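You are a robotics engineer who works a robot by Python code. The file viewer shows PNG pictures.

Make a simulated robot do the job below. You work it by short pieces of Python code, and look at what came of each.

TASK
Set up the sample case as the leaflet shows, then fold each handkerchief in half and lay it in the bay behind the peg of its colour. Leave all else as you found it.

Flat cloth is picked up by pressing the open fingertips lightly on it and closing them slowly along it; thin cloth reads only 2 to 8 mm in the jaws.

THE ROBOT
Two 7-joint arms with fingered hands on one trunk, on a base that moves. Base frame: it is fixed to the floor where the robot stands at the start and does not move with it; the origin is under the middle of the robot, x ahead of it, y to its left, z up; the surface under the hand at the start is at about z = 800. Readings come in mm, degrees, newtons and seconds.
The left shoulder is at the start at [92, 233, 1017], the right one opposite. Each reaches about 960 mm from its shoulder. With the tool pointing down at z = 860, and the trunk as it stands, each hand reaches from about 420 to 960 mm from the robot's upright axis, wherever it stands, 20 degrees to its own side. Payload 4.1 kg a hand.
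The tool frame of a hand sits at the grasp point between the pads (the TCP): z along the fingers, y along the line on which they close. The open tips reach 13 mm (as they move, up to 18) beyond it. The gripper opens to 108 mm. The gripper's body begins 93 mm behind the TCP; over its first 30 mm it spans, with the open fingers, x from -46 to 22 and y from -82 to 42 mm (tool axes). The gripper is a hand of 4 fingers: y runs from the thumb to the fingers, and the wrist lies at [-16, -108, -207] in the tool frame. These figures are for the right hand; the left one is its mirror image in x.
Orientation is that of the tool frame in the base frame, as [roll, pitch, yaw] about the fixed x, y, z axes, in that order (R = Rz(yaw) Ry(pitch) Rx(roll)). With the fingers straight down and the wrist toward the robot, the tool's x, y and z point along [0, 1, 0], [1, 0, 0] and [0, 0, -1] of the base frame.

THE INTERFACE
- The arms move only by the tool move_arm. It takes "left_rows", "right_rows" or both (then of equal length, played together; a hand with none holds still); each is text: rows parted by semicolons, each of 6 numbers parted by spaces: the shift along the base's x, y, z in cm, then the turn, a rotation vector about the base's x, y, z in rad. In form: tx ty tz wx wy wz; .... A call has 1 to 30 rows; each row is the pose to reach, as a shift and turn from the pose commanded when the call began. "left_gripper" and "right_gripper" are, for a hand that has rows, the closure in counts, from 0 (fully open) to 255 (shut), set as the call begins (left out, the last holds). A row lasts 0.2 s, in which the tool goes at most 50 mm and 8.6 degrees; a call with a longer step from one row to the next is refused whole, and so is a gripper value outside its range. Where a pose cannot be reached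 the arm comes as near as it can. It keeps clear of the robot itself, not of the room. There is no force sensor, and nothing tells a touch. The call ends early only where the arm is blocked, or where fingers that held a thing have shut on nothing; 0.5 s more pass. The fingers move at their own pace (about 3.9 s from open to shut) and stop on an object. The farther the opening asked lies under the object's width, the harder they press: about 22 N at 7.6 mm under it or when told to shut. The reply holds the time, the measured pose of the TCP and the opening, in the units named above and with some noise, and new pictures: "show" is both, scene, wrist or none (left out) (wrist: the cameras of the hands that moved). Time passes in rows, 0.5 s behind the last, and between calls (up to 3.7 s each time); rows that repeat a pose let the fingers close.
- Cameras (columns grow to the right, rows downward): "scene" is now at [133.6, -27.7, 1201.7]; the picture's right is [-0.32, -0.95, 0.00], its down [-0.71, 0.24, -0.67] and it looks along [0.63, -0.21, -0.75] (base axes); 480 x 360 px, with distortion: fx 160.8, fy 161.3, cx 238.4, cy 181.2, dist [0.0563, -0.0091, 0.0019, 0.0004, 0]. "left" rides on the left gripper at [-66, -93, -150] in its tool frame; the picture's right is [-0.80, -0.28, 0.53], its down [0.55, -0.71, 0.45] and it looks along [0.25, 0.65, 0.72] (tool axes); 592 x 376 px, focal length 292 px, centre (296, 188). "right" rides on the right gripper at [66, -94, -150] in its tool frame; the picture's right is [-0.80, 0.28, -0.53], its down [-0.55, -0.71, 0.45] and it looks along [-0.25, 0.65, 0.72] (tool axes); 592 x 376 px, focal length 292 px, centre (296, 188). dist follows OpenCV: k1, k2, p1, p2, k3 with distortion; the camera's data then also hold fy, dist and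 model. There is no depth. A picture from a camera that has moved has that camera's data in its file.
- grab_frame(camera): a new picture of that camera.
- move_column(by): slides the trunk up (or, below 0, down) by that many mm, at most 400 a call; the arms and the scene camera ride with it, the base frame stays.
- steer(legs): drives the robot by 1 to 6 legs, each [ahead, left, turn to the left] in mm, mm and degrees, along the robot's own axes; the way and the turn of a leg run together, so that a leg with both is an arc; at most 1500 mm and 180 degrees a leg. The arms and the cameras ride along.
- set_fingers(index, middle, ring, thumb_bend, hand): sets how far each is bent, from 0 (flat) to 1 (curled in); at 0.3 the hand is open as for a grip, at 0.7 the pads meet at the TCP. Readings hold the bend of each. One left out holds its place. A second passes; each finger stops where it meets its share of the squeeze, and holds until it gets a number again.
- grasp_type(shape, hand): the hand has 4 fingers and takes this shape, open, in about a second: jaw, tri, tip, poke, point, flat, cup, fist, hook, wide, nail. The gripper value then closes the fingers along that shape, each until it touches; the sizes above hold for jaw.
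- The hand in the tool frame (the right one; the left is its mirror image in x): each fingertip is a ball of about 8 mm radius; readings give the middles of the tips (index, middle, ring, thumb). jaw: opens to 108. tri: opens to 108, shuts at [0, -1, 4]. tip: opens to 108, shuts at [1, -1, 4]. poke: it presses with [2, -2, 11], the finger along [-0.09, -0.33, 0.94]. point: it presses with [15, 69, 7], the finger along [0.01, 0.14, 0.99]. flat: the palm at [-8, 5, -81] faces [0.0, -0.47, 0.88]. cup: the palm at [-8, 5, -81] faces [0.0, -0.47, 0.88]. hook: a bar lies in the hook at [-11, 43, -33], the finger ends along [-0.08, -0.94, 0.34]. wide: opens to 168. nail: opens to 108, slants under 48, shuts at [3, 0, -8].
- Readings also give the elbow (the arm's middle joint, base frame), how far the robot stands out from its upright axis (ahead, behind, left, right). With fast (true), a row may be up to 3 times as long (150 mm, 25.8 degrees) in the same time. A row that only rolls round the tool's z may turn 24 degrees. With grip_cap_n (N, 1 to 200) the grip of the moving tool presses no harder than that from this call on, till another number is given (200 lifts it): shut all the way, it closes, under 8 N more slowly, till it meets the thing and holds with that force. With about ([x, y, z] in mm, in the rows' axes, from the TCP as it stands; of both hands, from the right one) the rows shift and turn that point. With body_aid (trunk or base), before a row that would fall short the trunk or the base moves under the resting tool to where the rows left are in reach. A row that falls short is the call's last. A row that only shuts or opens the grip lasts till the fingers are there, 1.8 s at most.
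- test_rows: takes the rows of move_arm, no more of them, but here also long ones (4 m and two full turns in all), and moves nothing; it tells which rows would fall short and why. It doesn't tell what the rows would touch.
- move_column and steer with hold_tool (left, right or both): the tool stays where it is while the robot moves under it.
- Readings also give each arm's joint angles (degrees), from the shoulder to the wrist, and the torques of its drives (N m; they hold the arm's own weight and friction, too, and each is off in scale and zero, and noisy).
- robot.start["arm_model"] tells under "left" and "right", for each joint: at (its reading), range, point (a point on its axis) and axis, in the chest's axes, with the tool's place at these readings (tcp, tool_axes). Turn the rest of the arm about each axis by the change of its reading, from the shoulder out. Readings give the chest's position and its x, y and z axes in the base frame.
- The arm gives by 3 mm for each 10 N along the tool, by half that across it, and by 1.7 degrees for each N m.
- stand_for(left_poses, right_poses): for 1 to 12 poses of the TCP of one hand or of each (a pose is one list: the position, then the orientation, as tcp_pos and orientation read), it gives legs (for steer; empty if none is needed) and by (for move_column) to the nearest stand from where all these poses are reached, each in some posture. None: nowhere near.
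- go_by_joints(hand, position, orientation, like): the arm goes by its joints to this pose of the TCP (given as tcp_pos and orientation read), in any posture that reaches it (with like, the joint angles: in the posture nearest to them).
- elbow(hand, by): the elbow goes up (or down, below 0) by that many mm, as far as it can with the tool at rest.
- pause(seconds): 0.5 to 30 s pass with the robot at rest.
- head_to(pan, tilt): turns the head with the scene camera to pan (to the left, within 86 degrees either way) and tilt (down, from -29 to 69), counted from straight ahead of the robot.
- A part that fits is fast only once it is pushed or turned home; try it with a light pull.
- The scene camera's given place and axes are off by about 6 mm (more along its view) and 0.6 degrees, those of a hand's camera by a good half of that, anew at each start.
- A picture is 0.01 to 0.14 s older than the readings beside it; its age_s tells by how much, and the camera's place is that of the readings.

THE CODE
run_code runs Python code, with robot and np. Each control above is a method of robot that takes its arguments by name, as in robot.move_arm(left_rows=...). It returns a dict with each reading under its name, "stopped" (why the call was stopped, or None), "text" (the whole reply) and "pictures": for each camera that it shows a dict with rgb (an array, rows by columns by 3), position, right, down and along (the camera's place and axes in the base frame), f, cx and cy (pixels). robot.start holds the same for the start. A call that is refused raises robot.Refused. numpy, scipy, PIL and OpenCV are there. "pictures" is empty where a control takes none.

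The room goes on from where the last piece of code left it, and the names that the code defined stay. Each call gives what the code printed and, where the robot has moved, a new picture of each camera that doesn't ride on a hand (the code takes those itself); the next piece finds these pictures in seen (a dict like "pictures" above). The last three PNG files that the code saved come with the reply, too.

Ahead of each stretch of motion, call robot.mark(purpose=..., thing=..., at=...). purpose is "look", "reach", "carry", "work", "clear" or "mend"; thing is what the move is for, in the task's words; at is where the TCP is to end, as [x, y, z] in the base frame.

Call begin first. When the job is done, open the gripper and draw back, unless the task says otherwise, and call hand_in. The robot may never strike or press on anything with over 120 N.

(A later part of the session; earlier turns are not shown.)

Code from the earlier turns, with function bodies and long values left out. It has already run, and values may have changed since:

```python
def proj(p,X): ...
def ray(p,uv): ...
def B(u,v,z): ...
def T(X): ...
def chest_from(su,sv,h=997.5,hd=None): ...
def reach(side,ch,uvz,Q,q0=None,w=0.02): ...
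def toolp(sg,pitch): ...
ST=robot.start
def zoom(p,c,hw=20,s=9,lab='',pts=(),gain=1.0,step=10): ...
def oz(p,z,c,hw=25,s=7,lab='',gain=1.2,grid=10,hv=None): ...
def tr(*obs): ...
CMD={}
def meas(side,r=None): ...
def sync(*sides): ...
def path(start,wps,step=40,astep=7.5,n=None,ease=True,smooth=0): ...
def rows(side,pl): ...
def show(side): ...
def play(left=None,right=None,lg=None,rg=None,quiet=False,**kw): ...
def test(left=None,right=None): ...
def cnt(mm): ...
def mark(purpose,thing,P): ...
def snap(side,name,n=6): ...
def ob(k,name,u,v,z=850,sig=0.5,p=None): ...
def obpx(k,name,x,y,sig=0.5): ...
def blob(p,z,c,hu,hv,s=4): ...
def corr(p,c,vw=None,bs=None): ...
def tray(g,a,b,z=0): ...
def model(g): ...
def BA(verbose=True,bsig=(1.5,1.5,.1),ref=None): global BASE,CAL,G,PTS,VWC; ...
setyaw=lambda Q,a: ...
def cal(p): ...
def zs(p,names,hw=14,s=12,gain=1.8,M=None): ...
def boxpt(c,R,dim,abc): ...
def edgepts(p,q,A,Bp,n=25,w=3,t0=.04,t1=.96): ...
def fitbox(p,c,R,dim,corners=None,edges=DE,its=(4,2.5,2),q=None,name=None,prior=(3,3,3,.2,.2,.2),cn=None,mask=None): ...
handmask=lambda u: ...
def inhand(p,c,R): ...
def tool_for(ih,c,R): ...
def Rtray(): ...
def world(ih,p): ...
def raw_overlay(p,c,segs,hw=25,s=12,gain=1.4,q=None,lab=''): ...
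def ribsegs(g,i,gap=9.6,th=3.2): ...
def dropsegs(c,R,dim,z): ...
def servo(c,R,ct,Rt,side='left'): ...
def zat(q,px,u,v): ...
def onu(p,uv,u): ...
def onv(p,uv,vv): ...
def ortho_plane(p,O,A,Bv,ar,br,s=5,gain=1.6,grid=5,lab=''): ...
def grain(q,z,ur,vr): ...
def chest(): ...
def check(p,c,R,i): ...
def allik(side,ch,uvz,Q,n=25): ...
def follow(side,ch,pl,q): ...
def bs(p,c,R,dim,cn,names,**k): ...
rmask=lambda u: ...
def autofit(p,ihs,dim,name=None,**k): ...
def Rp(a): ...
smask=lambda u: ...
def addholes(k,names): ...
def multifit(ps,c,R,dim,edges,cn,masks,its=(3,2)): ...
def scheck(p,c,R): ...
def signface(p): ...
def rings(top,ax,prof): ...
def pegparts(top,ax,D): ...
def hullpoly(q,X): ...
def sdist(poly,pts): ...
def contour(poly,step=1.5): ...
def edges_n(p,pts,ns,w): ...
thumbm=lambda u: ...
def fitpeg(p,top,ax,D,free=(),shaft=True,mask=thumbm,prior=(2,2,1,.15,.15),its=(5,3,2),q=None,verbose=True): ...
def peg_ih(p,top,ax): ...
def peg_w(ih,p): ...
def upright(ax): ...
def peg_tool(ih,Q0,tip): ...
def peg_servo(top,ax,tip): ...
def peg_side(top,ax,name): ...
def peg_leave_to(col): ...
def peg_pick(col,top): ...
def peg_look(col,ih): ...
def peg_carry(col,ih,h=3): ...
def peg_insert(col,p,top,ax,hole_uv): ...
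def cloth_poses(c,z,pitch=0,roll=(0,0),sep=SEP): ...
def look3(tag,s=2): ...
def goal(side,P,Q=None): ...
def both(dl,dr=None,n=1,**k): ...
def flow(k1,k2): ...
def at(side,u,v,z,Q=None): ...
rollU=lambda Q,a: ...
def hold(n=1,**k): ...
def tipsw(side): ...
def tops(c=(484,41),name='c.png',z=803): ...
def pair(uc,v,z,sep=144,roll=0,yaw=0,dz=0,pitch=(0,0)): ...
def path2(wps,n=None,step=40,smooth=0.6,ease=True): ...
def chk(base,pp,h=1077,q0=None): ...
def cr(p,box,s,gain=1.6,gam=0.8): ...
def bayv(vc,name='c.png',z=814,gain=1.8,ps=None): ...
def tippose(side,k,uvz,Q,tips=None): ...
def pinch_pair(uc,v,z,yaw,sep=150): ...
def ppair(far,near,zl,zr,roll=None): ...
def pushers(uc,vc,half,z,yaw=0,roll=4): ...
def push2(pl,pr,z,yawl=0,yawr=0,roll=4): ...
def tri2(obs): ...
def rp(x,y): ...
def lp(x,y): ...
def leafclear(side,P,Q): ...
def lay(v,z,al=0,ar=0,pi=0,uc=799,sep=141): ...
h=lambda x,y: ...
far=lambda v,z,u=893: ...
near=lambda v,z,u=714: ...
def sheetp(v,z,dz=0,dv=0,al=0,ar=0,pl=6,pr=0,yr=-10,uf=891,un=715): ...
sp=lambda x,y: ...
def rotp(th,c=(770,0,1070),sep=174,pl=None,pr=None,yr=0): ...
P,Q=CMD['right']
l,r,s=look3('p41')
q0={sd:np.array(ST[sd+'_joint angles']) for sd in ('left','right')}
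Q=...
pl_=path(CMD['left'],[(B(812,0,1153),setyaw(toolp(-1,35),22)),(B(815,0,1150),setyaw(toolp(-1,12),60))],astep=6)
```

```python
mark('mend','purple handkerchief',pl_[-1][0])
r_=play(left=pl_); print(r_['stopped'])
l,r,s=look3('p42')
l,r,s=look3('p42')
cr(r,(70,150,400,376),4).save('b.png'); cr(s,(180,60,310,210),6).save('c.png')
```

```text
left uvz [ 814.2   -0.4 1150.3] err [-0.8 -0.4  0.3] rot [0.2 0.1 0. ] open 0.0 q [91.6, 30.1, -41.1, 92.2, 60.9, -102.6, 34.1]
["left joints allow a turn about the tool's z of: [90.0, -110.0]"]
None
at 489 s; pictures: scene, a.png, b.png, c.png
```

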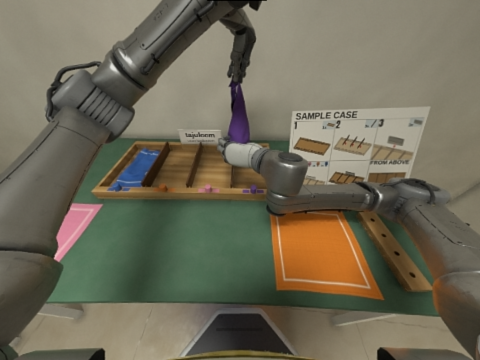

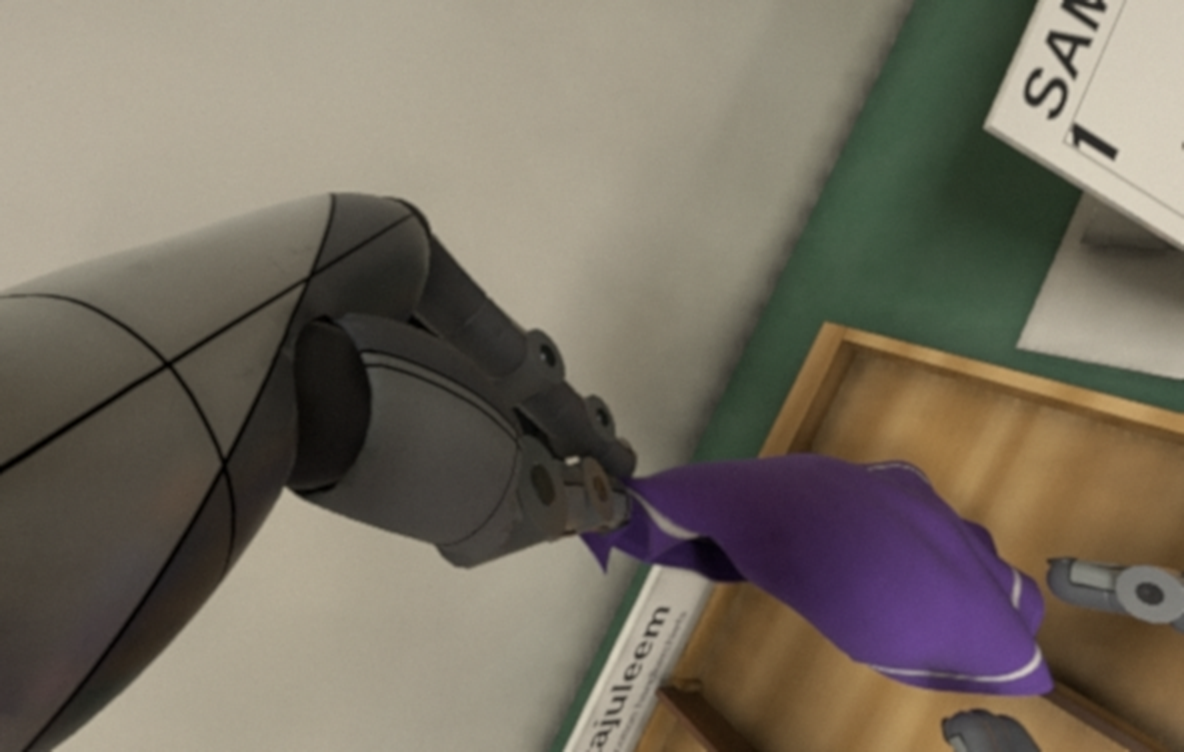

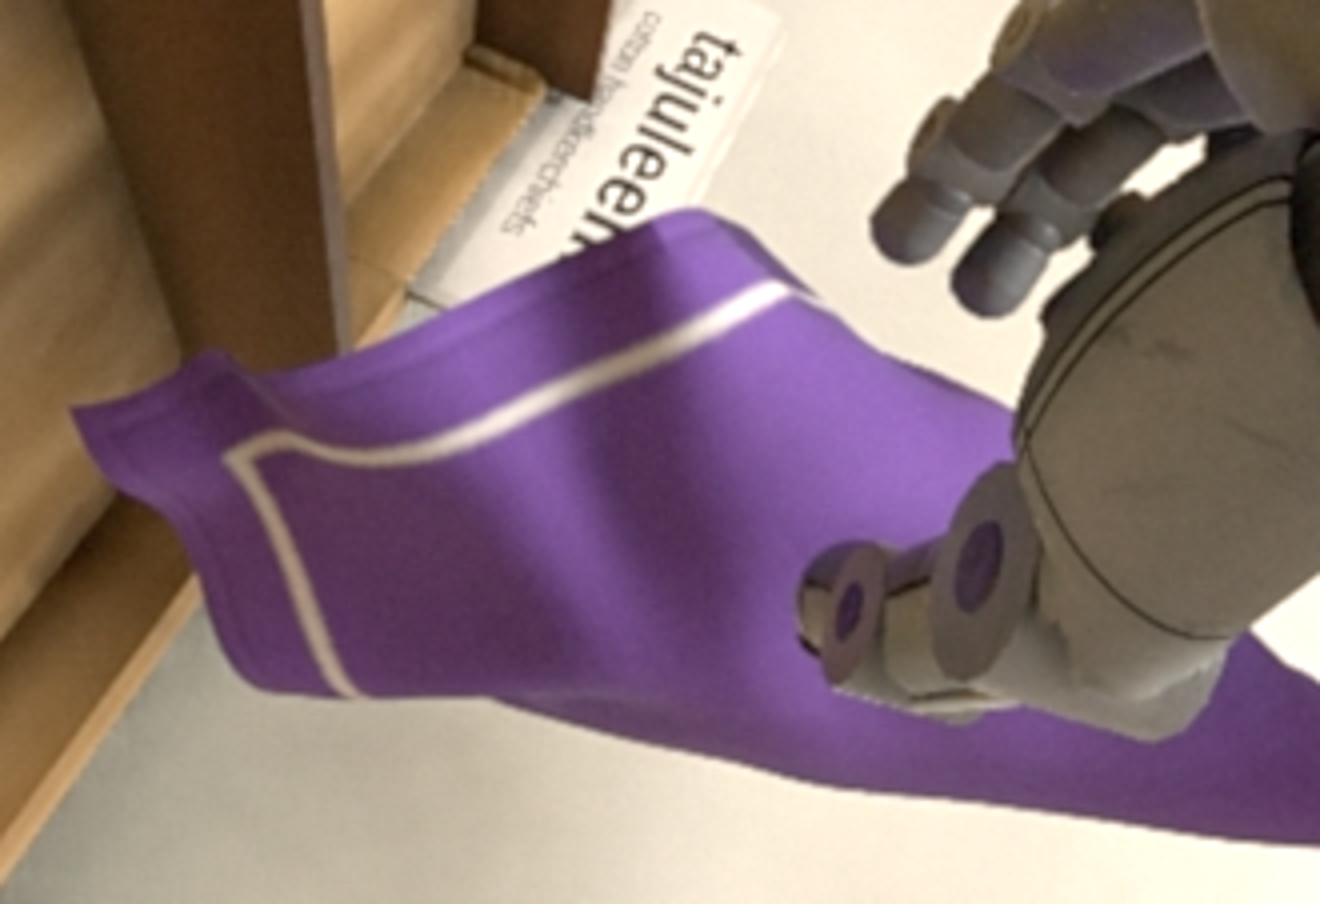

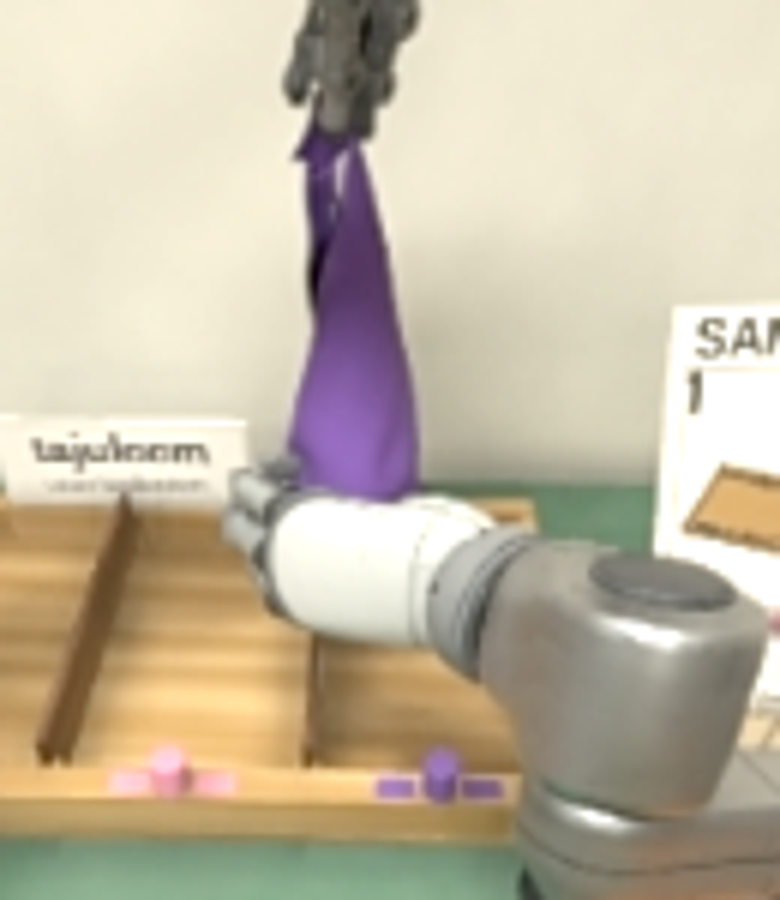

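```python
def Lp(u,v,z,pl,ya): return (B(u,v,z),setyaw(toolp(-1,pl),ya))
def Rp_(u,v,z,pr,ya): return (B(u,v,z),setyaw(toolp(1,pr),ya))
w=[(Lp(790,70,1172,10,25),Rp_(660,-10,990,78,12)),(Lp(700,160,1182,6,-20),Rp_(600,10,992,80,35)),(Lp(610,200,1180,4,-60),Rp_(570,80,990,80,60))]
q0={sd:np.array(ST[sd+'_joint angles']) for sd in ('left','right')}
for pp in w+[(Lp(610,200,1180,4,-75),Rp_(600,170,985,80,85))]:
    res=chk((120.6,-20.6),pp,q0=q0); q0={'left':res[0][0],'right':res[1][0]}
    print([(np.round(q).astype(int).tolist(),round(float(e),1)) for q,e in res],leafclear('right',*pp[1]))
a,b=path2(w,step=35); print(len(a)); test(a,b)
```

```text
[([84, 39, -24, 94, 82, -101, -1], 0.0), ([54, 48, -68, 142, -3, -53, -10], 0.0)] [210, 157, 160, 180, 148, 208, 143, 229]
[([81, 48, -15, 90, 119, -114, -34], 0.0), ([55, 58, -71, 143, -2, -23, -12], 0.0)] [198, 150, 175, 182, 173, 234, 180, 266]
[([98, 67, -50, 92, 154, -114, -75], 0.0), ([69, 54, -82, 130, 2, 6, -13], 0.0)] [142, 125, 190, 163, 216, 263, 246, 314]
[([121, 67, -85, 88, 162, -114, -103], 0.0), ([83, 36, -90, 98, 4, 44, -12], 0.0)] [112, 159, 222, 173, 278, 280, 323, 345]
18
every row is in reach
left fingertips at the last pose, as now bent (base frame): [[634.0, -24.0, 1175.0], [640.0, -42.0, 1177.0], [645.0, -59.0, 1182.0], [647.0, -30.0, 1176.0]]
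right fingertips at the last pose, as now bent (base frame): [[542.0, -102.0, 980.0], [545.0, -101.0, 999.0], [543.0, -101.0, 1017.0], [584.0, -153.0, 992.0]]
at 493 s; pictures: scene
```

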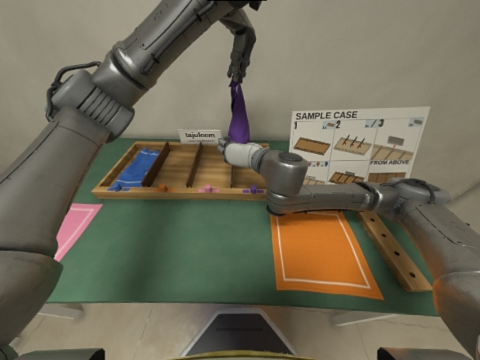

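```python
q0={sd:np.array(ST[sd+'_joint angles']) for sd in ('left','right')}
w=[Lp(820,0,1160,45,55),Lp(825,0,1172,75,45),Lp(830,0,1182,100,35)]
q=q0['left']
for P,Q in w+[Lp(830,0,1182,110,50)]:
    q,e=reach('left',chest_from(120.6,-20.6,1077),T(P),Q,q)
    print(np.round(q),round(float(e),1),'wrist',T(P+Q@np.array([16,-108,-207])).round(0),'cam',T(P+Q@np.array([-66,-93,-150])).round(0))
pl_=path(CMD['left'],w,astep=6.5,smooth=0.5)
print(len(pl_)); print(robot.test_rows(left_rows=rows('left',pl_))['text'][:400])
P,Q=CMD['right']; print('right wrist',T(P+Q@np.array([-16,-108,-207])).round(0),T(np.array(ST['left_elbow'])),T(np.array(ST['right_elbow'])))
```

```text
[  96.   31.  -59.   99.   45. -105.   24.] 0.0 wrist [ 654.  -49. 1318.] cam [ 656.  -72. 1219.]
[  98.   35.  -75.  108.   25. -100.   14.] 0.0 wrist [ 610.  -62. 1241.] cam [ 645.  -49. 1147.]
[ 98.  40. -88. 112.   0. -90.  10.] 0.0 wrist [ 599.  -30. 1162.] cam [ 665.   -2. 1091.]
[ 100.   31.  -94.  103.   -2. -104.    6.] 0.0 wrist [ 619.  -84. 1126.] cam [ 683.  -31. 1069.]
16
every row is in reach
left fingertips at the last pose, as now bent (base frame): [[782.0, -301.0, 1174.0], [777.0, -299.0, 1193.0], [770.0, -299.0, 1209.0], [777.0, -290.0, 1182.0]]
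right wrist [ 525. -113. 1045.] [ 585.7  274.1 1148. ] [ 526.9 -435.1  946. ]
at 497 s; pictures: scene
```

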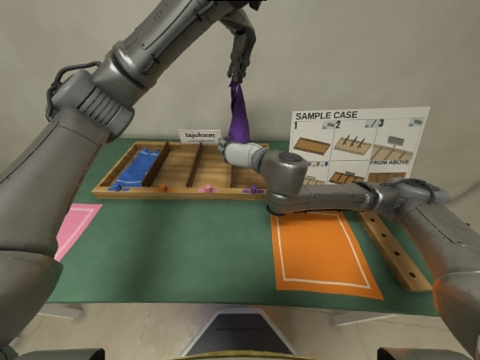

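```python
mark('mend','purple handkerchief',pl_[-1][0])
r_=play(left=pl_); print(r_['stopped'])
l,r,s=look3('p43')
l,r,s=look3('p43')
cr(r,(70,150,400,376),4).save('b.png'); cr(s,(180,60,310,210),6).save('c.png')
```

```text
left uvz [ 829.7   -0.2 1182.3] err [-0.3 -0.2  0.3] rot [-0.   0.2  0. ] open 0.0 q [99.1, 38.2, -88.3, 112.0, 1.0, -89.9, 10.0]
["left joints allow a turn about the tool's z of: [140.0, 0.0]"]
None
at 501 s; pictures: scene, a.png, b.png, c.png
```

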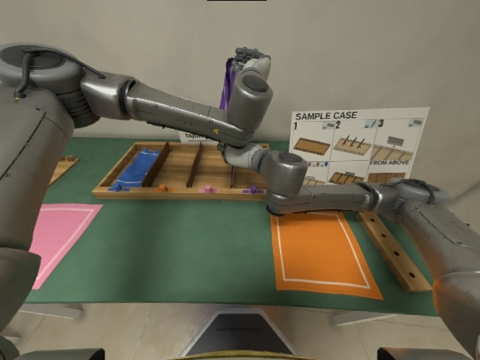

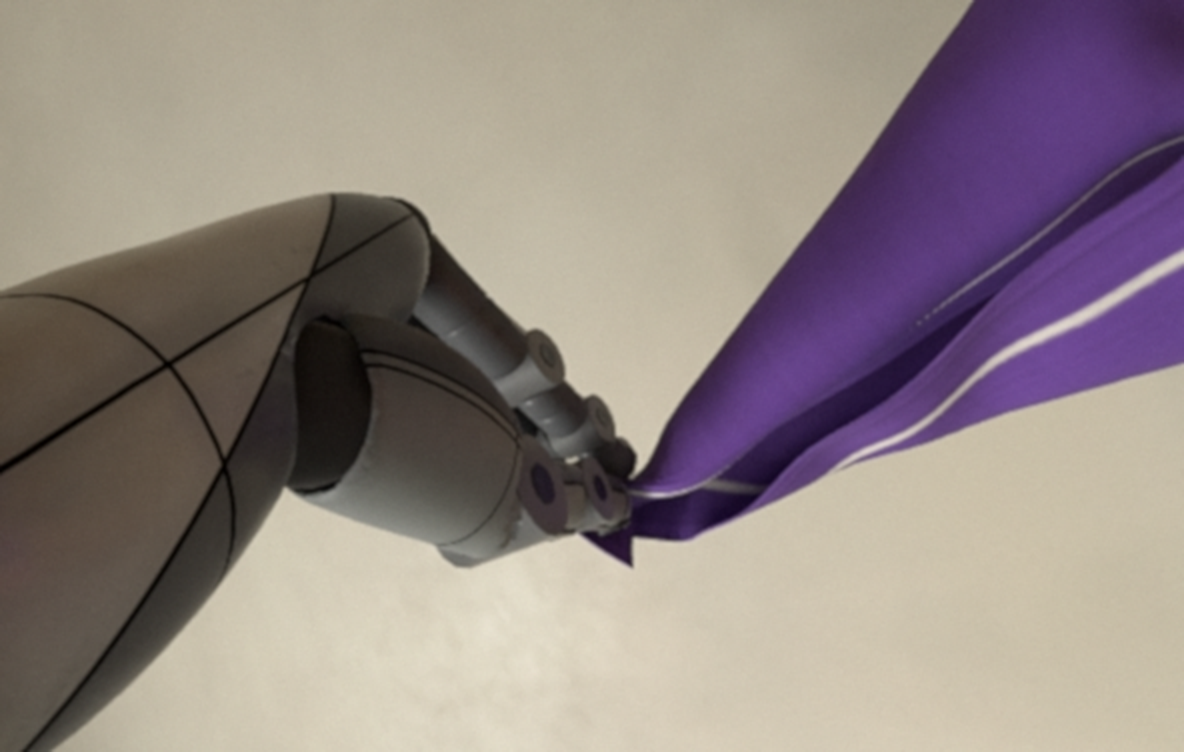

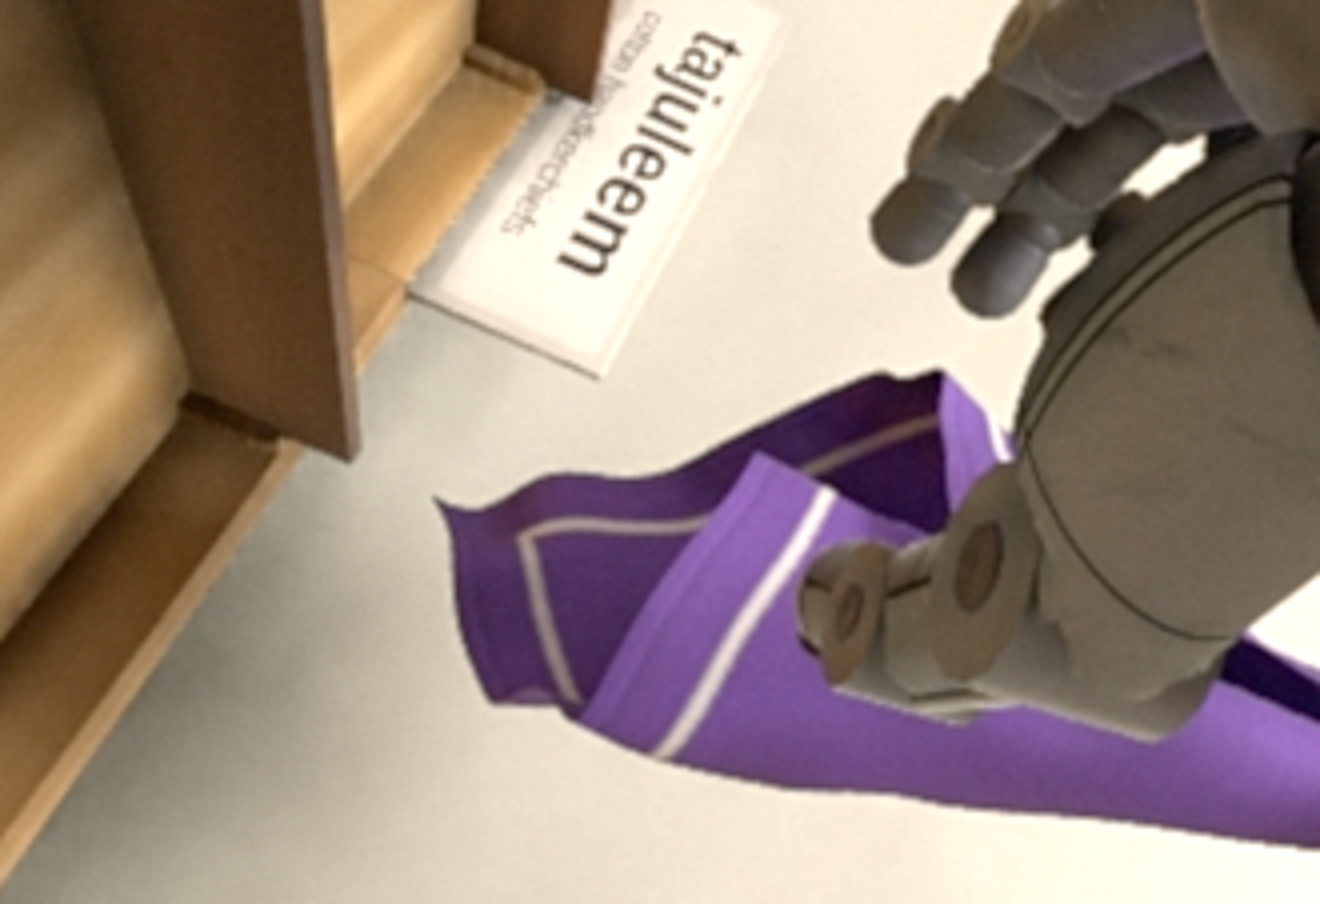

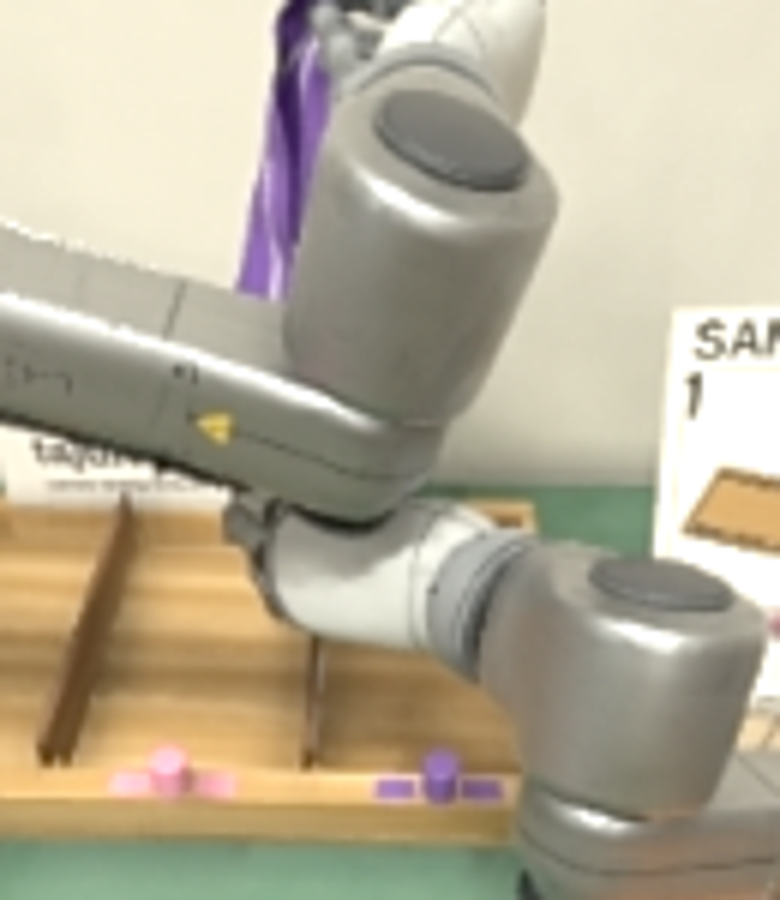

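```python
r0,l0=r,l
P,Q=CMD['right']
mark('look','purple handkerchief',P+B(25,-25,-12))
r_=play(right=path(CMD['right'],[(P+B(25,-25,-12),Q)],n=3))
r=snap('right','R44',4)
cr(r,(120,150,400,376),4).save('b.png')
l=snap('left','L44',4); cr(l,(300,0,592,300),3).save('a.png')
```

```text
right uvz [746.9 -30.4 968. ] err [-0.  -0.4  0.4] rot [ 0.1 -0.1 -0.1] open 49.3 q [53.8, 46.5, -64.8, 132.1, -3.8, -57.2, -7.0]
["right joints allow a turn about the tool's z of: [80.0, -40.0]"]
at 503 s; pictures: scene, b.png, a.png
```

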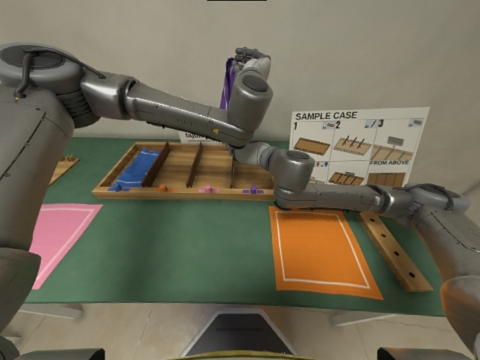

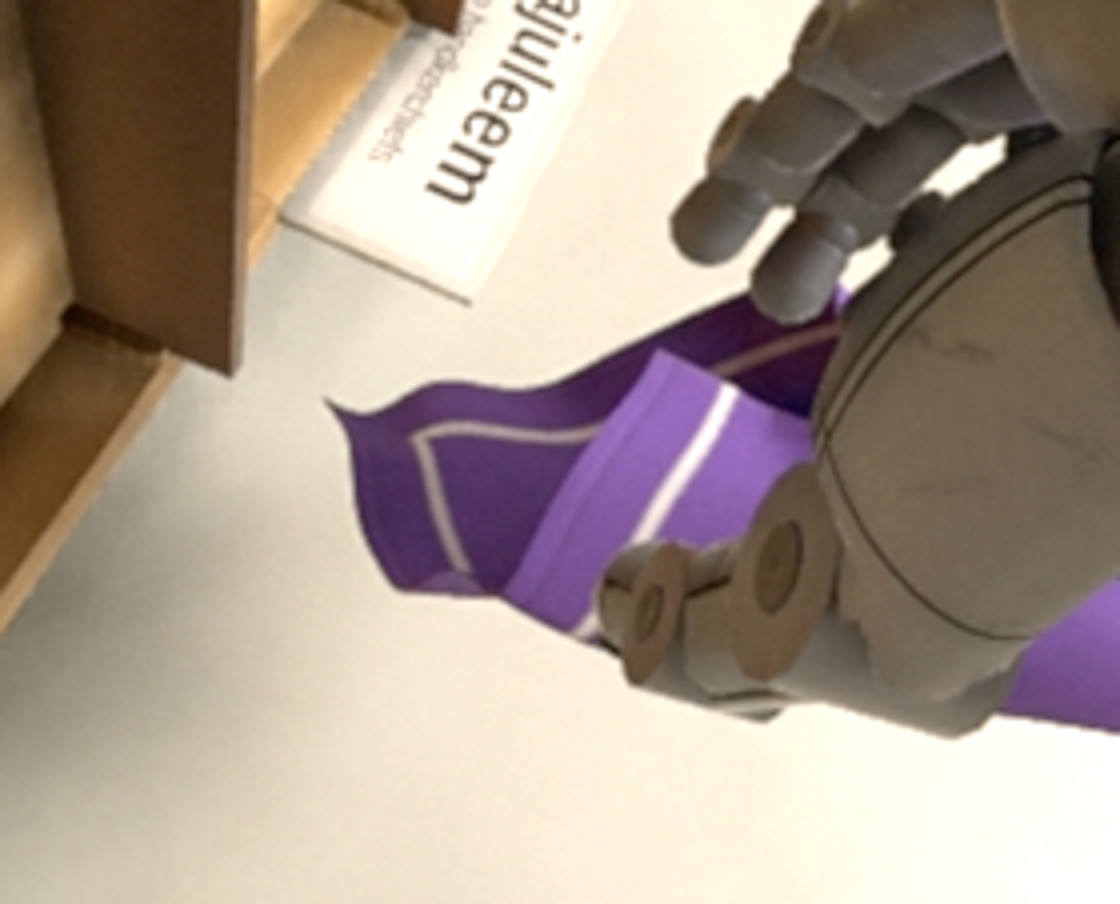

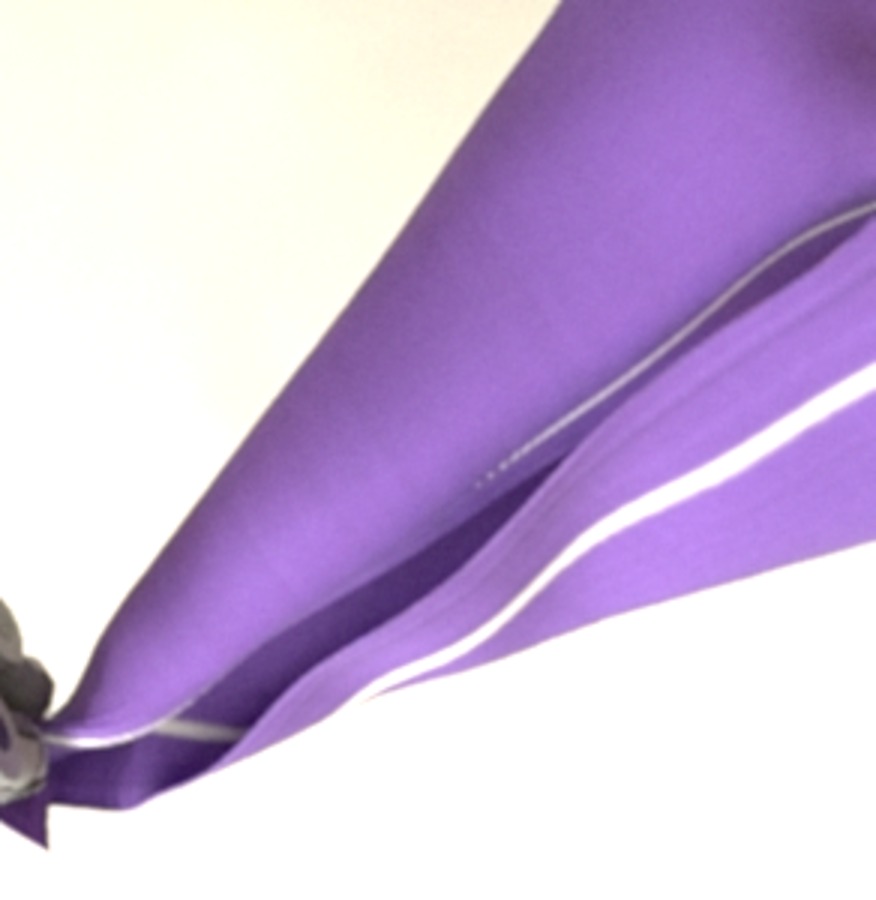

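```python
Ra=cal(r0);Rb=cal(r)
pa=lambda x,y:(70+x/4-.5,150+y/4-.5); pb=lambda x,y:(120+x/4-.5,150+y/4-.5)
for n,A_,B_ in (('dogear fold',(758,451),(659,348)),('white at fold',(830,490),(731,388)),('bottom corner',(436,497),(326,397)),('bottom white',(521,538),(418,437)),('near edge turn',(582,717),(503,596)),('far fold',(945,372),(842,287))):
    print(n,tri2([(Ra,pa(*A_)),(Rb,pb(*B_))]))
L_=cal(l)
for d in (120,140,160,180): print(d,'far white at frame edge',T(L_['position']+ray(L_,(591,127))*d).round(0),'left white',T(L_['position']+ray(L_,(591,68))*(d+20)).round(0))
```

```text
dogear fold (array([832.2,  25.8, 968.9]), [array([-0. ,  0.1]), array([-0., -0.])])
white at fold (array([833.6,  24.7, 989.7]), [array([0. , 0.1]), array([-0.1, -0.1])])
bottom corner (array([882.6,   0.3, 896.8]), [array([-0.4, -0.3]), array([0.4, 0.3])])
bottom white (array([869.7,  -4.8, 923.4]), [array([-0.1, -0. ]), array([0., 0.])])
near edge turn (array([828.6, -45.6, 956.2]), [array([0.1, 0.2]), array([-0.2, -0.2])])
far fold (array([ 837.4,   71.9, 1010.7]), [array([0.7, 0.9]), array([-0.8, -0.9])])
120 far white at frame edge [ 776.   26. 1055.] left white [ 793.   15. 1038.]
140 far white at frame edge [ 794.   30. 1048.] left white [ 811.   17. 1030.]
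160 far white at frame edge [ 812.   35. 1042.] left white [ 829.   19. 1022.]
180 far white at frame edge [ 831.   39. 1036.] left white [ 847.   21. 1014.]
at 503 s; pictures: none, as the robot has not moved
```

```python
w=[(Lp(800,0,1184,100,8),Rp_(725,22,985,78,12))]
res=chk((120.6,-20.6),w[0]); print([(np.round(q).astype(int).tolist(),round(float(e),1)) for q,e in res])
mark('reach','purple handkerchief',B(800,45,995))
a,b=path2(w,n=8)
r_=play(left=a,right=b); print(r_['stopped'])
l,r,s=look3('p45')
l,r,s=look3('p45')
cr(r,(120,120,400,376),4).save('b.png'); cr(s,(180,50,310,200),6).save('c.png')
```

```text
[([91, 56, -85, 123, -12, -58, 14], 0.0), ([58, 44, -67, 130, 0, -46, -10], 0.0)]
left uvz [ 799.2    0.1 1184.3] err [-0.8  0.1  0.3] rot [0.1 0.1 0. ] open 0.0 q [93.1, 54.3, -85.3, 122.3, -11.2, -58.3, 14.5]
right uvz [725.2  21.7 984.3] err [ 0.2 -0.3 -0.7] rot [-0.   0.2 -0.1] open 49.3 q [57.2, 45.6, -66.0, 131.8, -0.2, -47.6, -10.3]
["left joints allow a turn about the tool's z of: [150.0, -30.0]", "right joints allow a turn about the tool's z of: [70.0, -90.0]"]
None
at 506 s; pictures: scene, a.png, b.png, c.png
```

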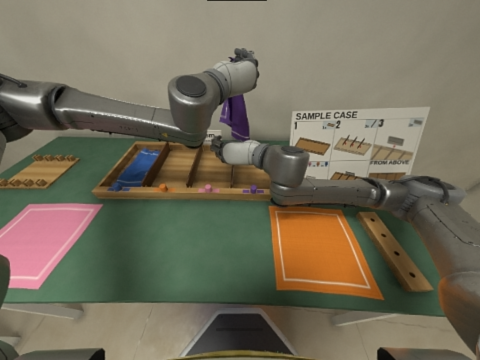

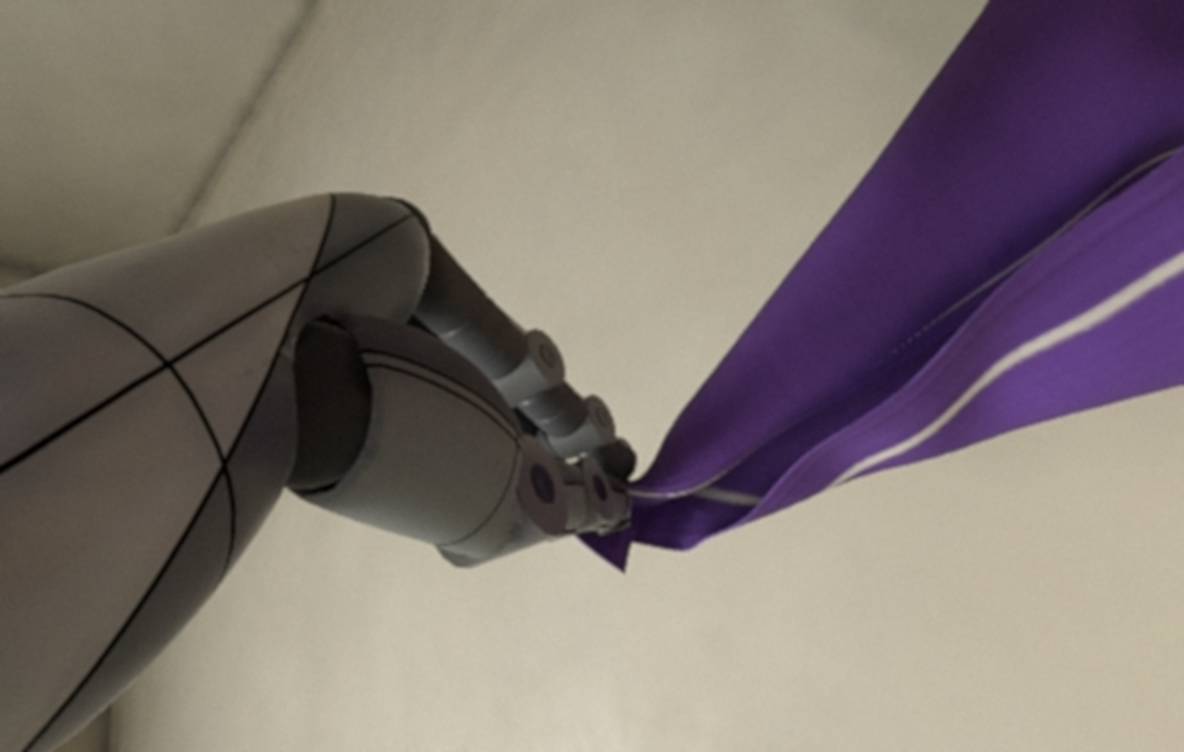

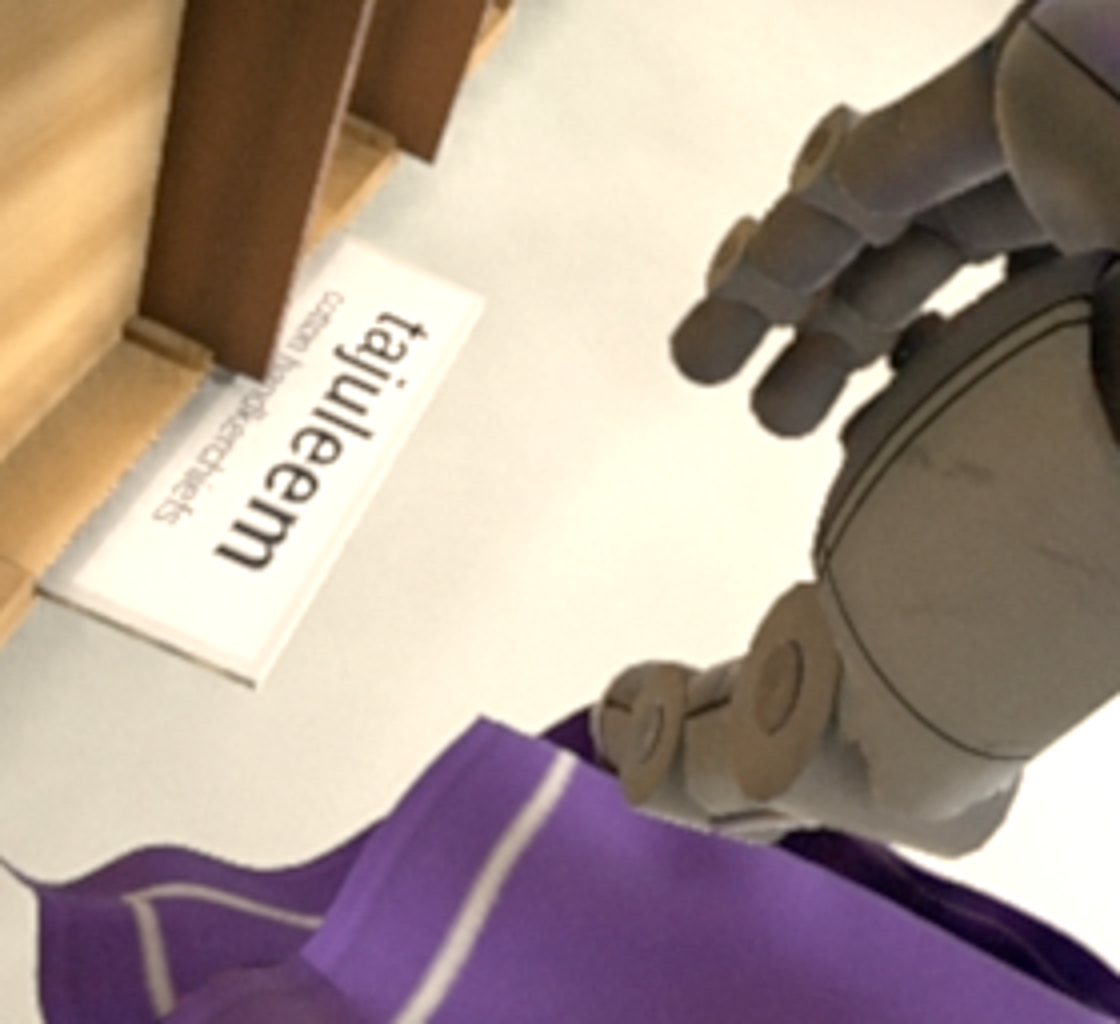

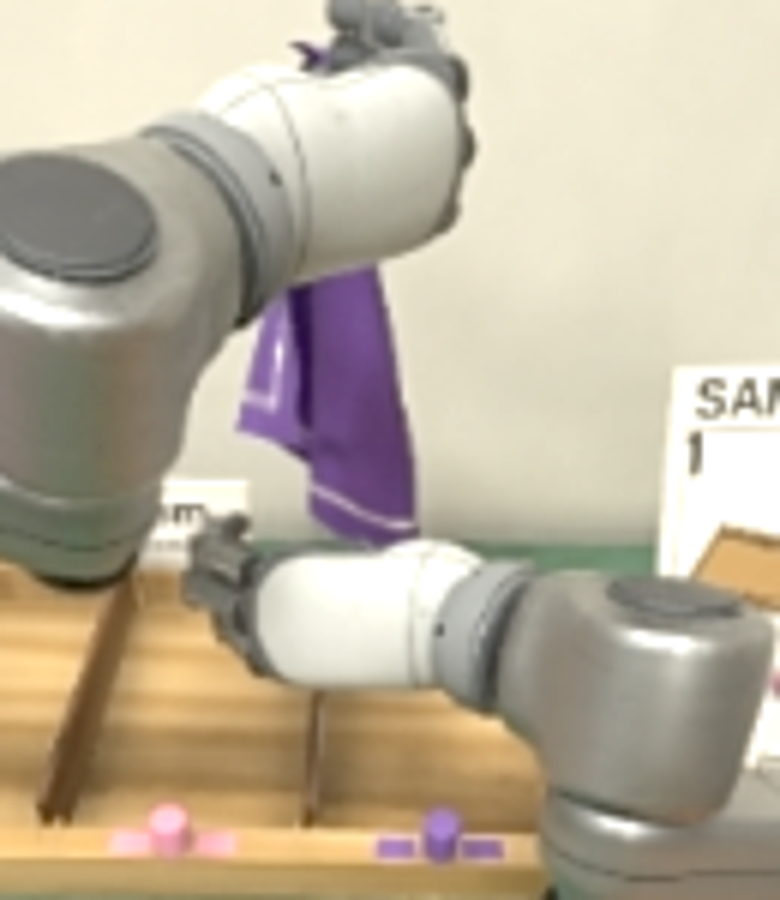

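```python
R_=cal(r);L_=cal(l);S_=cal(s)
cr(s,(210,90,260,150),16).save('c.png')
for nm,pts in (('white',[(1184,258),(1090,318),(1020,355)]),('edge',[(1184,160),(1080,228),(1000,298)])):
  for p in pts:
    print(nm,p,[(T(L_['position']+ray(L_,h(*p))*d).round(0).astype(int).tolist(),np.round((proj(S_,L_['position']+ray(L_,h(*p))*d)+.5-[210,90])*16).astype(int).tolist()) for d in (130,150,170,190)])
for u in (780,800,820,840):
    print(u,'white corner',onu(S_,(180+275/6-.5,50+408/6-.5),u).round(0),'fold',onu(S_,(180+238/6-.5,50+428/6-.5),u).round(0),'corner',onu(S_,(180+305/6-.5,50+460/6-.5),u).round(0))
```

```text
white (1184, 258) [([773, 46, 1054], [201, 448]), ([791, 42, 1048], [233, 439]), ([810, 38, 1041], [262, 430]), ([828, 33, 1035], [290, 421])]
white (1090, 318) [([776, 45, 1067], [203, 373]), ([795, 41, 1063], [235, 354]), ([814, 36, 1059], [266, 336]), ([833, 32, 1055], [294, 319])]
white (1020, 355) [([778, 44, 1078], [208, 312]), ([797, 39, 1076], [241, 285]), ([816, 34, 1073], [273, 260]), ([836, 29, 1071], [302, 237])]
edge (1184, 160) [([767, 36, 1046], [253, 503]), ([784, 30, 1038], [291, 500]), ([802, 24, 1030], [326, 497]), ([819, 18, 1023], [359, 494])]
edge (1080, 228) [([771, 34, 1059], [262, 426]), ([789, 27, 1054], [301, 414]), ([807, 21, 1048], [338, 402]), ([825, 15, 1043], [372, 391])]
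edge (1000, 298) [([774, 34, 1074], [256, 341]), ([793, 28, 1071], [295, 318]), ([812, 22, 1068], [332, 296]), ([831, 15, 1065], [367, 276])]
780 white corner [ 780.   37. 1051.] fold [ 780.   58. 1039.] corner [ 780.   21. 1021.]
800 white corner [ 800.   39. 1042.] fold [ 800.   61. 1030.] corner [ 800.   23. 1011.]
820 white corner [ 820.   41. 1033.] fold [ 820.   64. 1020.] corner [ 820.   24. 1001.]
840 white corner [ 840.   43. 1024.] fold [ 840.   67. 1011.] corner [840.  26. 991.]
at 506 s; pictures: c.png
```

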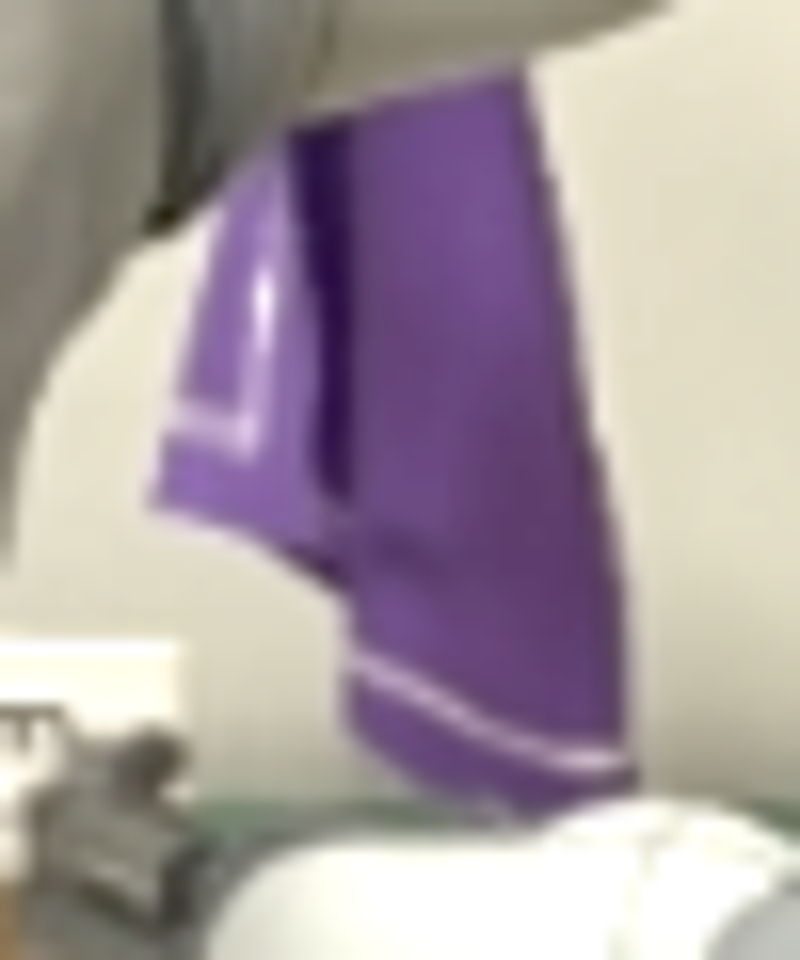

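```python
w=[(Lp(730,70,1184,100,8),Rp_(694,72,1042,82,42))]
res=chk((120.6,-20.6),w[0]); print([(np.round(q).astype(int).tolist(),round(float(e),1)) for q,e in res],leafclear('right',*Rp_(736,106,1037,82,42)))
mark('reach','purple handkerchief',B(734,105,1037))
w=[(Lp(775,30,1184,100,8),Rp_(690,25,1010,80,28))]+w
a,b=path2(w,n=9)
r_=play(left=a,right=b,rg=cnt(36)); print(r_['stopped'])
l,r,s=look3('p46')
l,r,s=look3('p46')
cr(r,(160,150,400,376),4).save('b.png'); cr(s,(170,60,270,180),8).save('c.png')
```

```text
[([89, 70, -85, 138, -14, -60, 15], 0.0), ([71, 52, -74, 123, 10, -6, -14], 0.0)] [95, 96, 159, 124, 193, 235, 229, 289]
left uvz [ 729.7   69.5 1183.9] err [-0.3 -0.5 -0.1] rot [0.1 0.1 0. ] open 0.0 q [90.4, 67.7, -84.9, 138.0, -12.8, -60.5, 14.7]
right uvz [ 693.8   71.8 1042.4] err [-0.2 -0.2  0.4] rot [-0.   0.  -0.3] open 35.0 q [70.0, 54.0, -71.6, 125.6, 15.6, -8.2, -18.6]
["left joints allow a turn about the tool's z of: [190.0, -80.0]", "right joints allow a turn about the tool's z of: [90.0, -130.0]"]
None
at 511 s; pictures: scene, a.png, b.png, c.png
```

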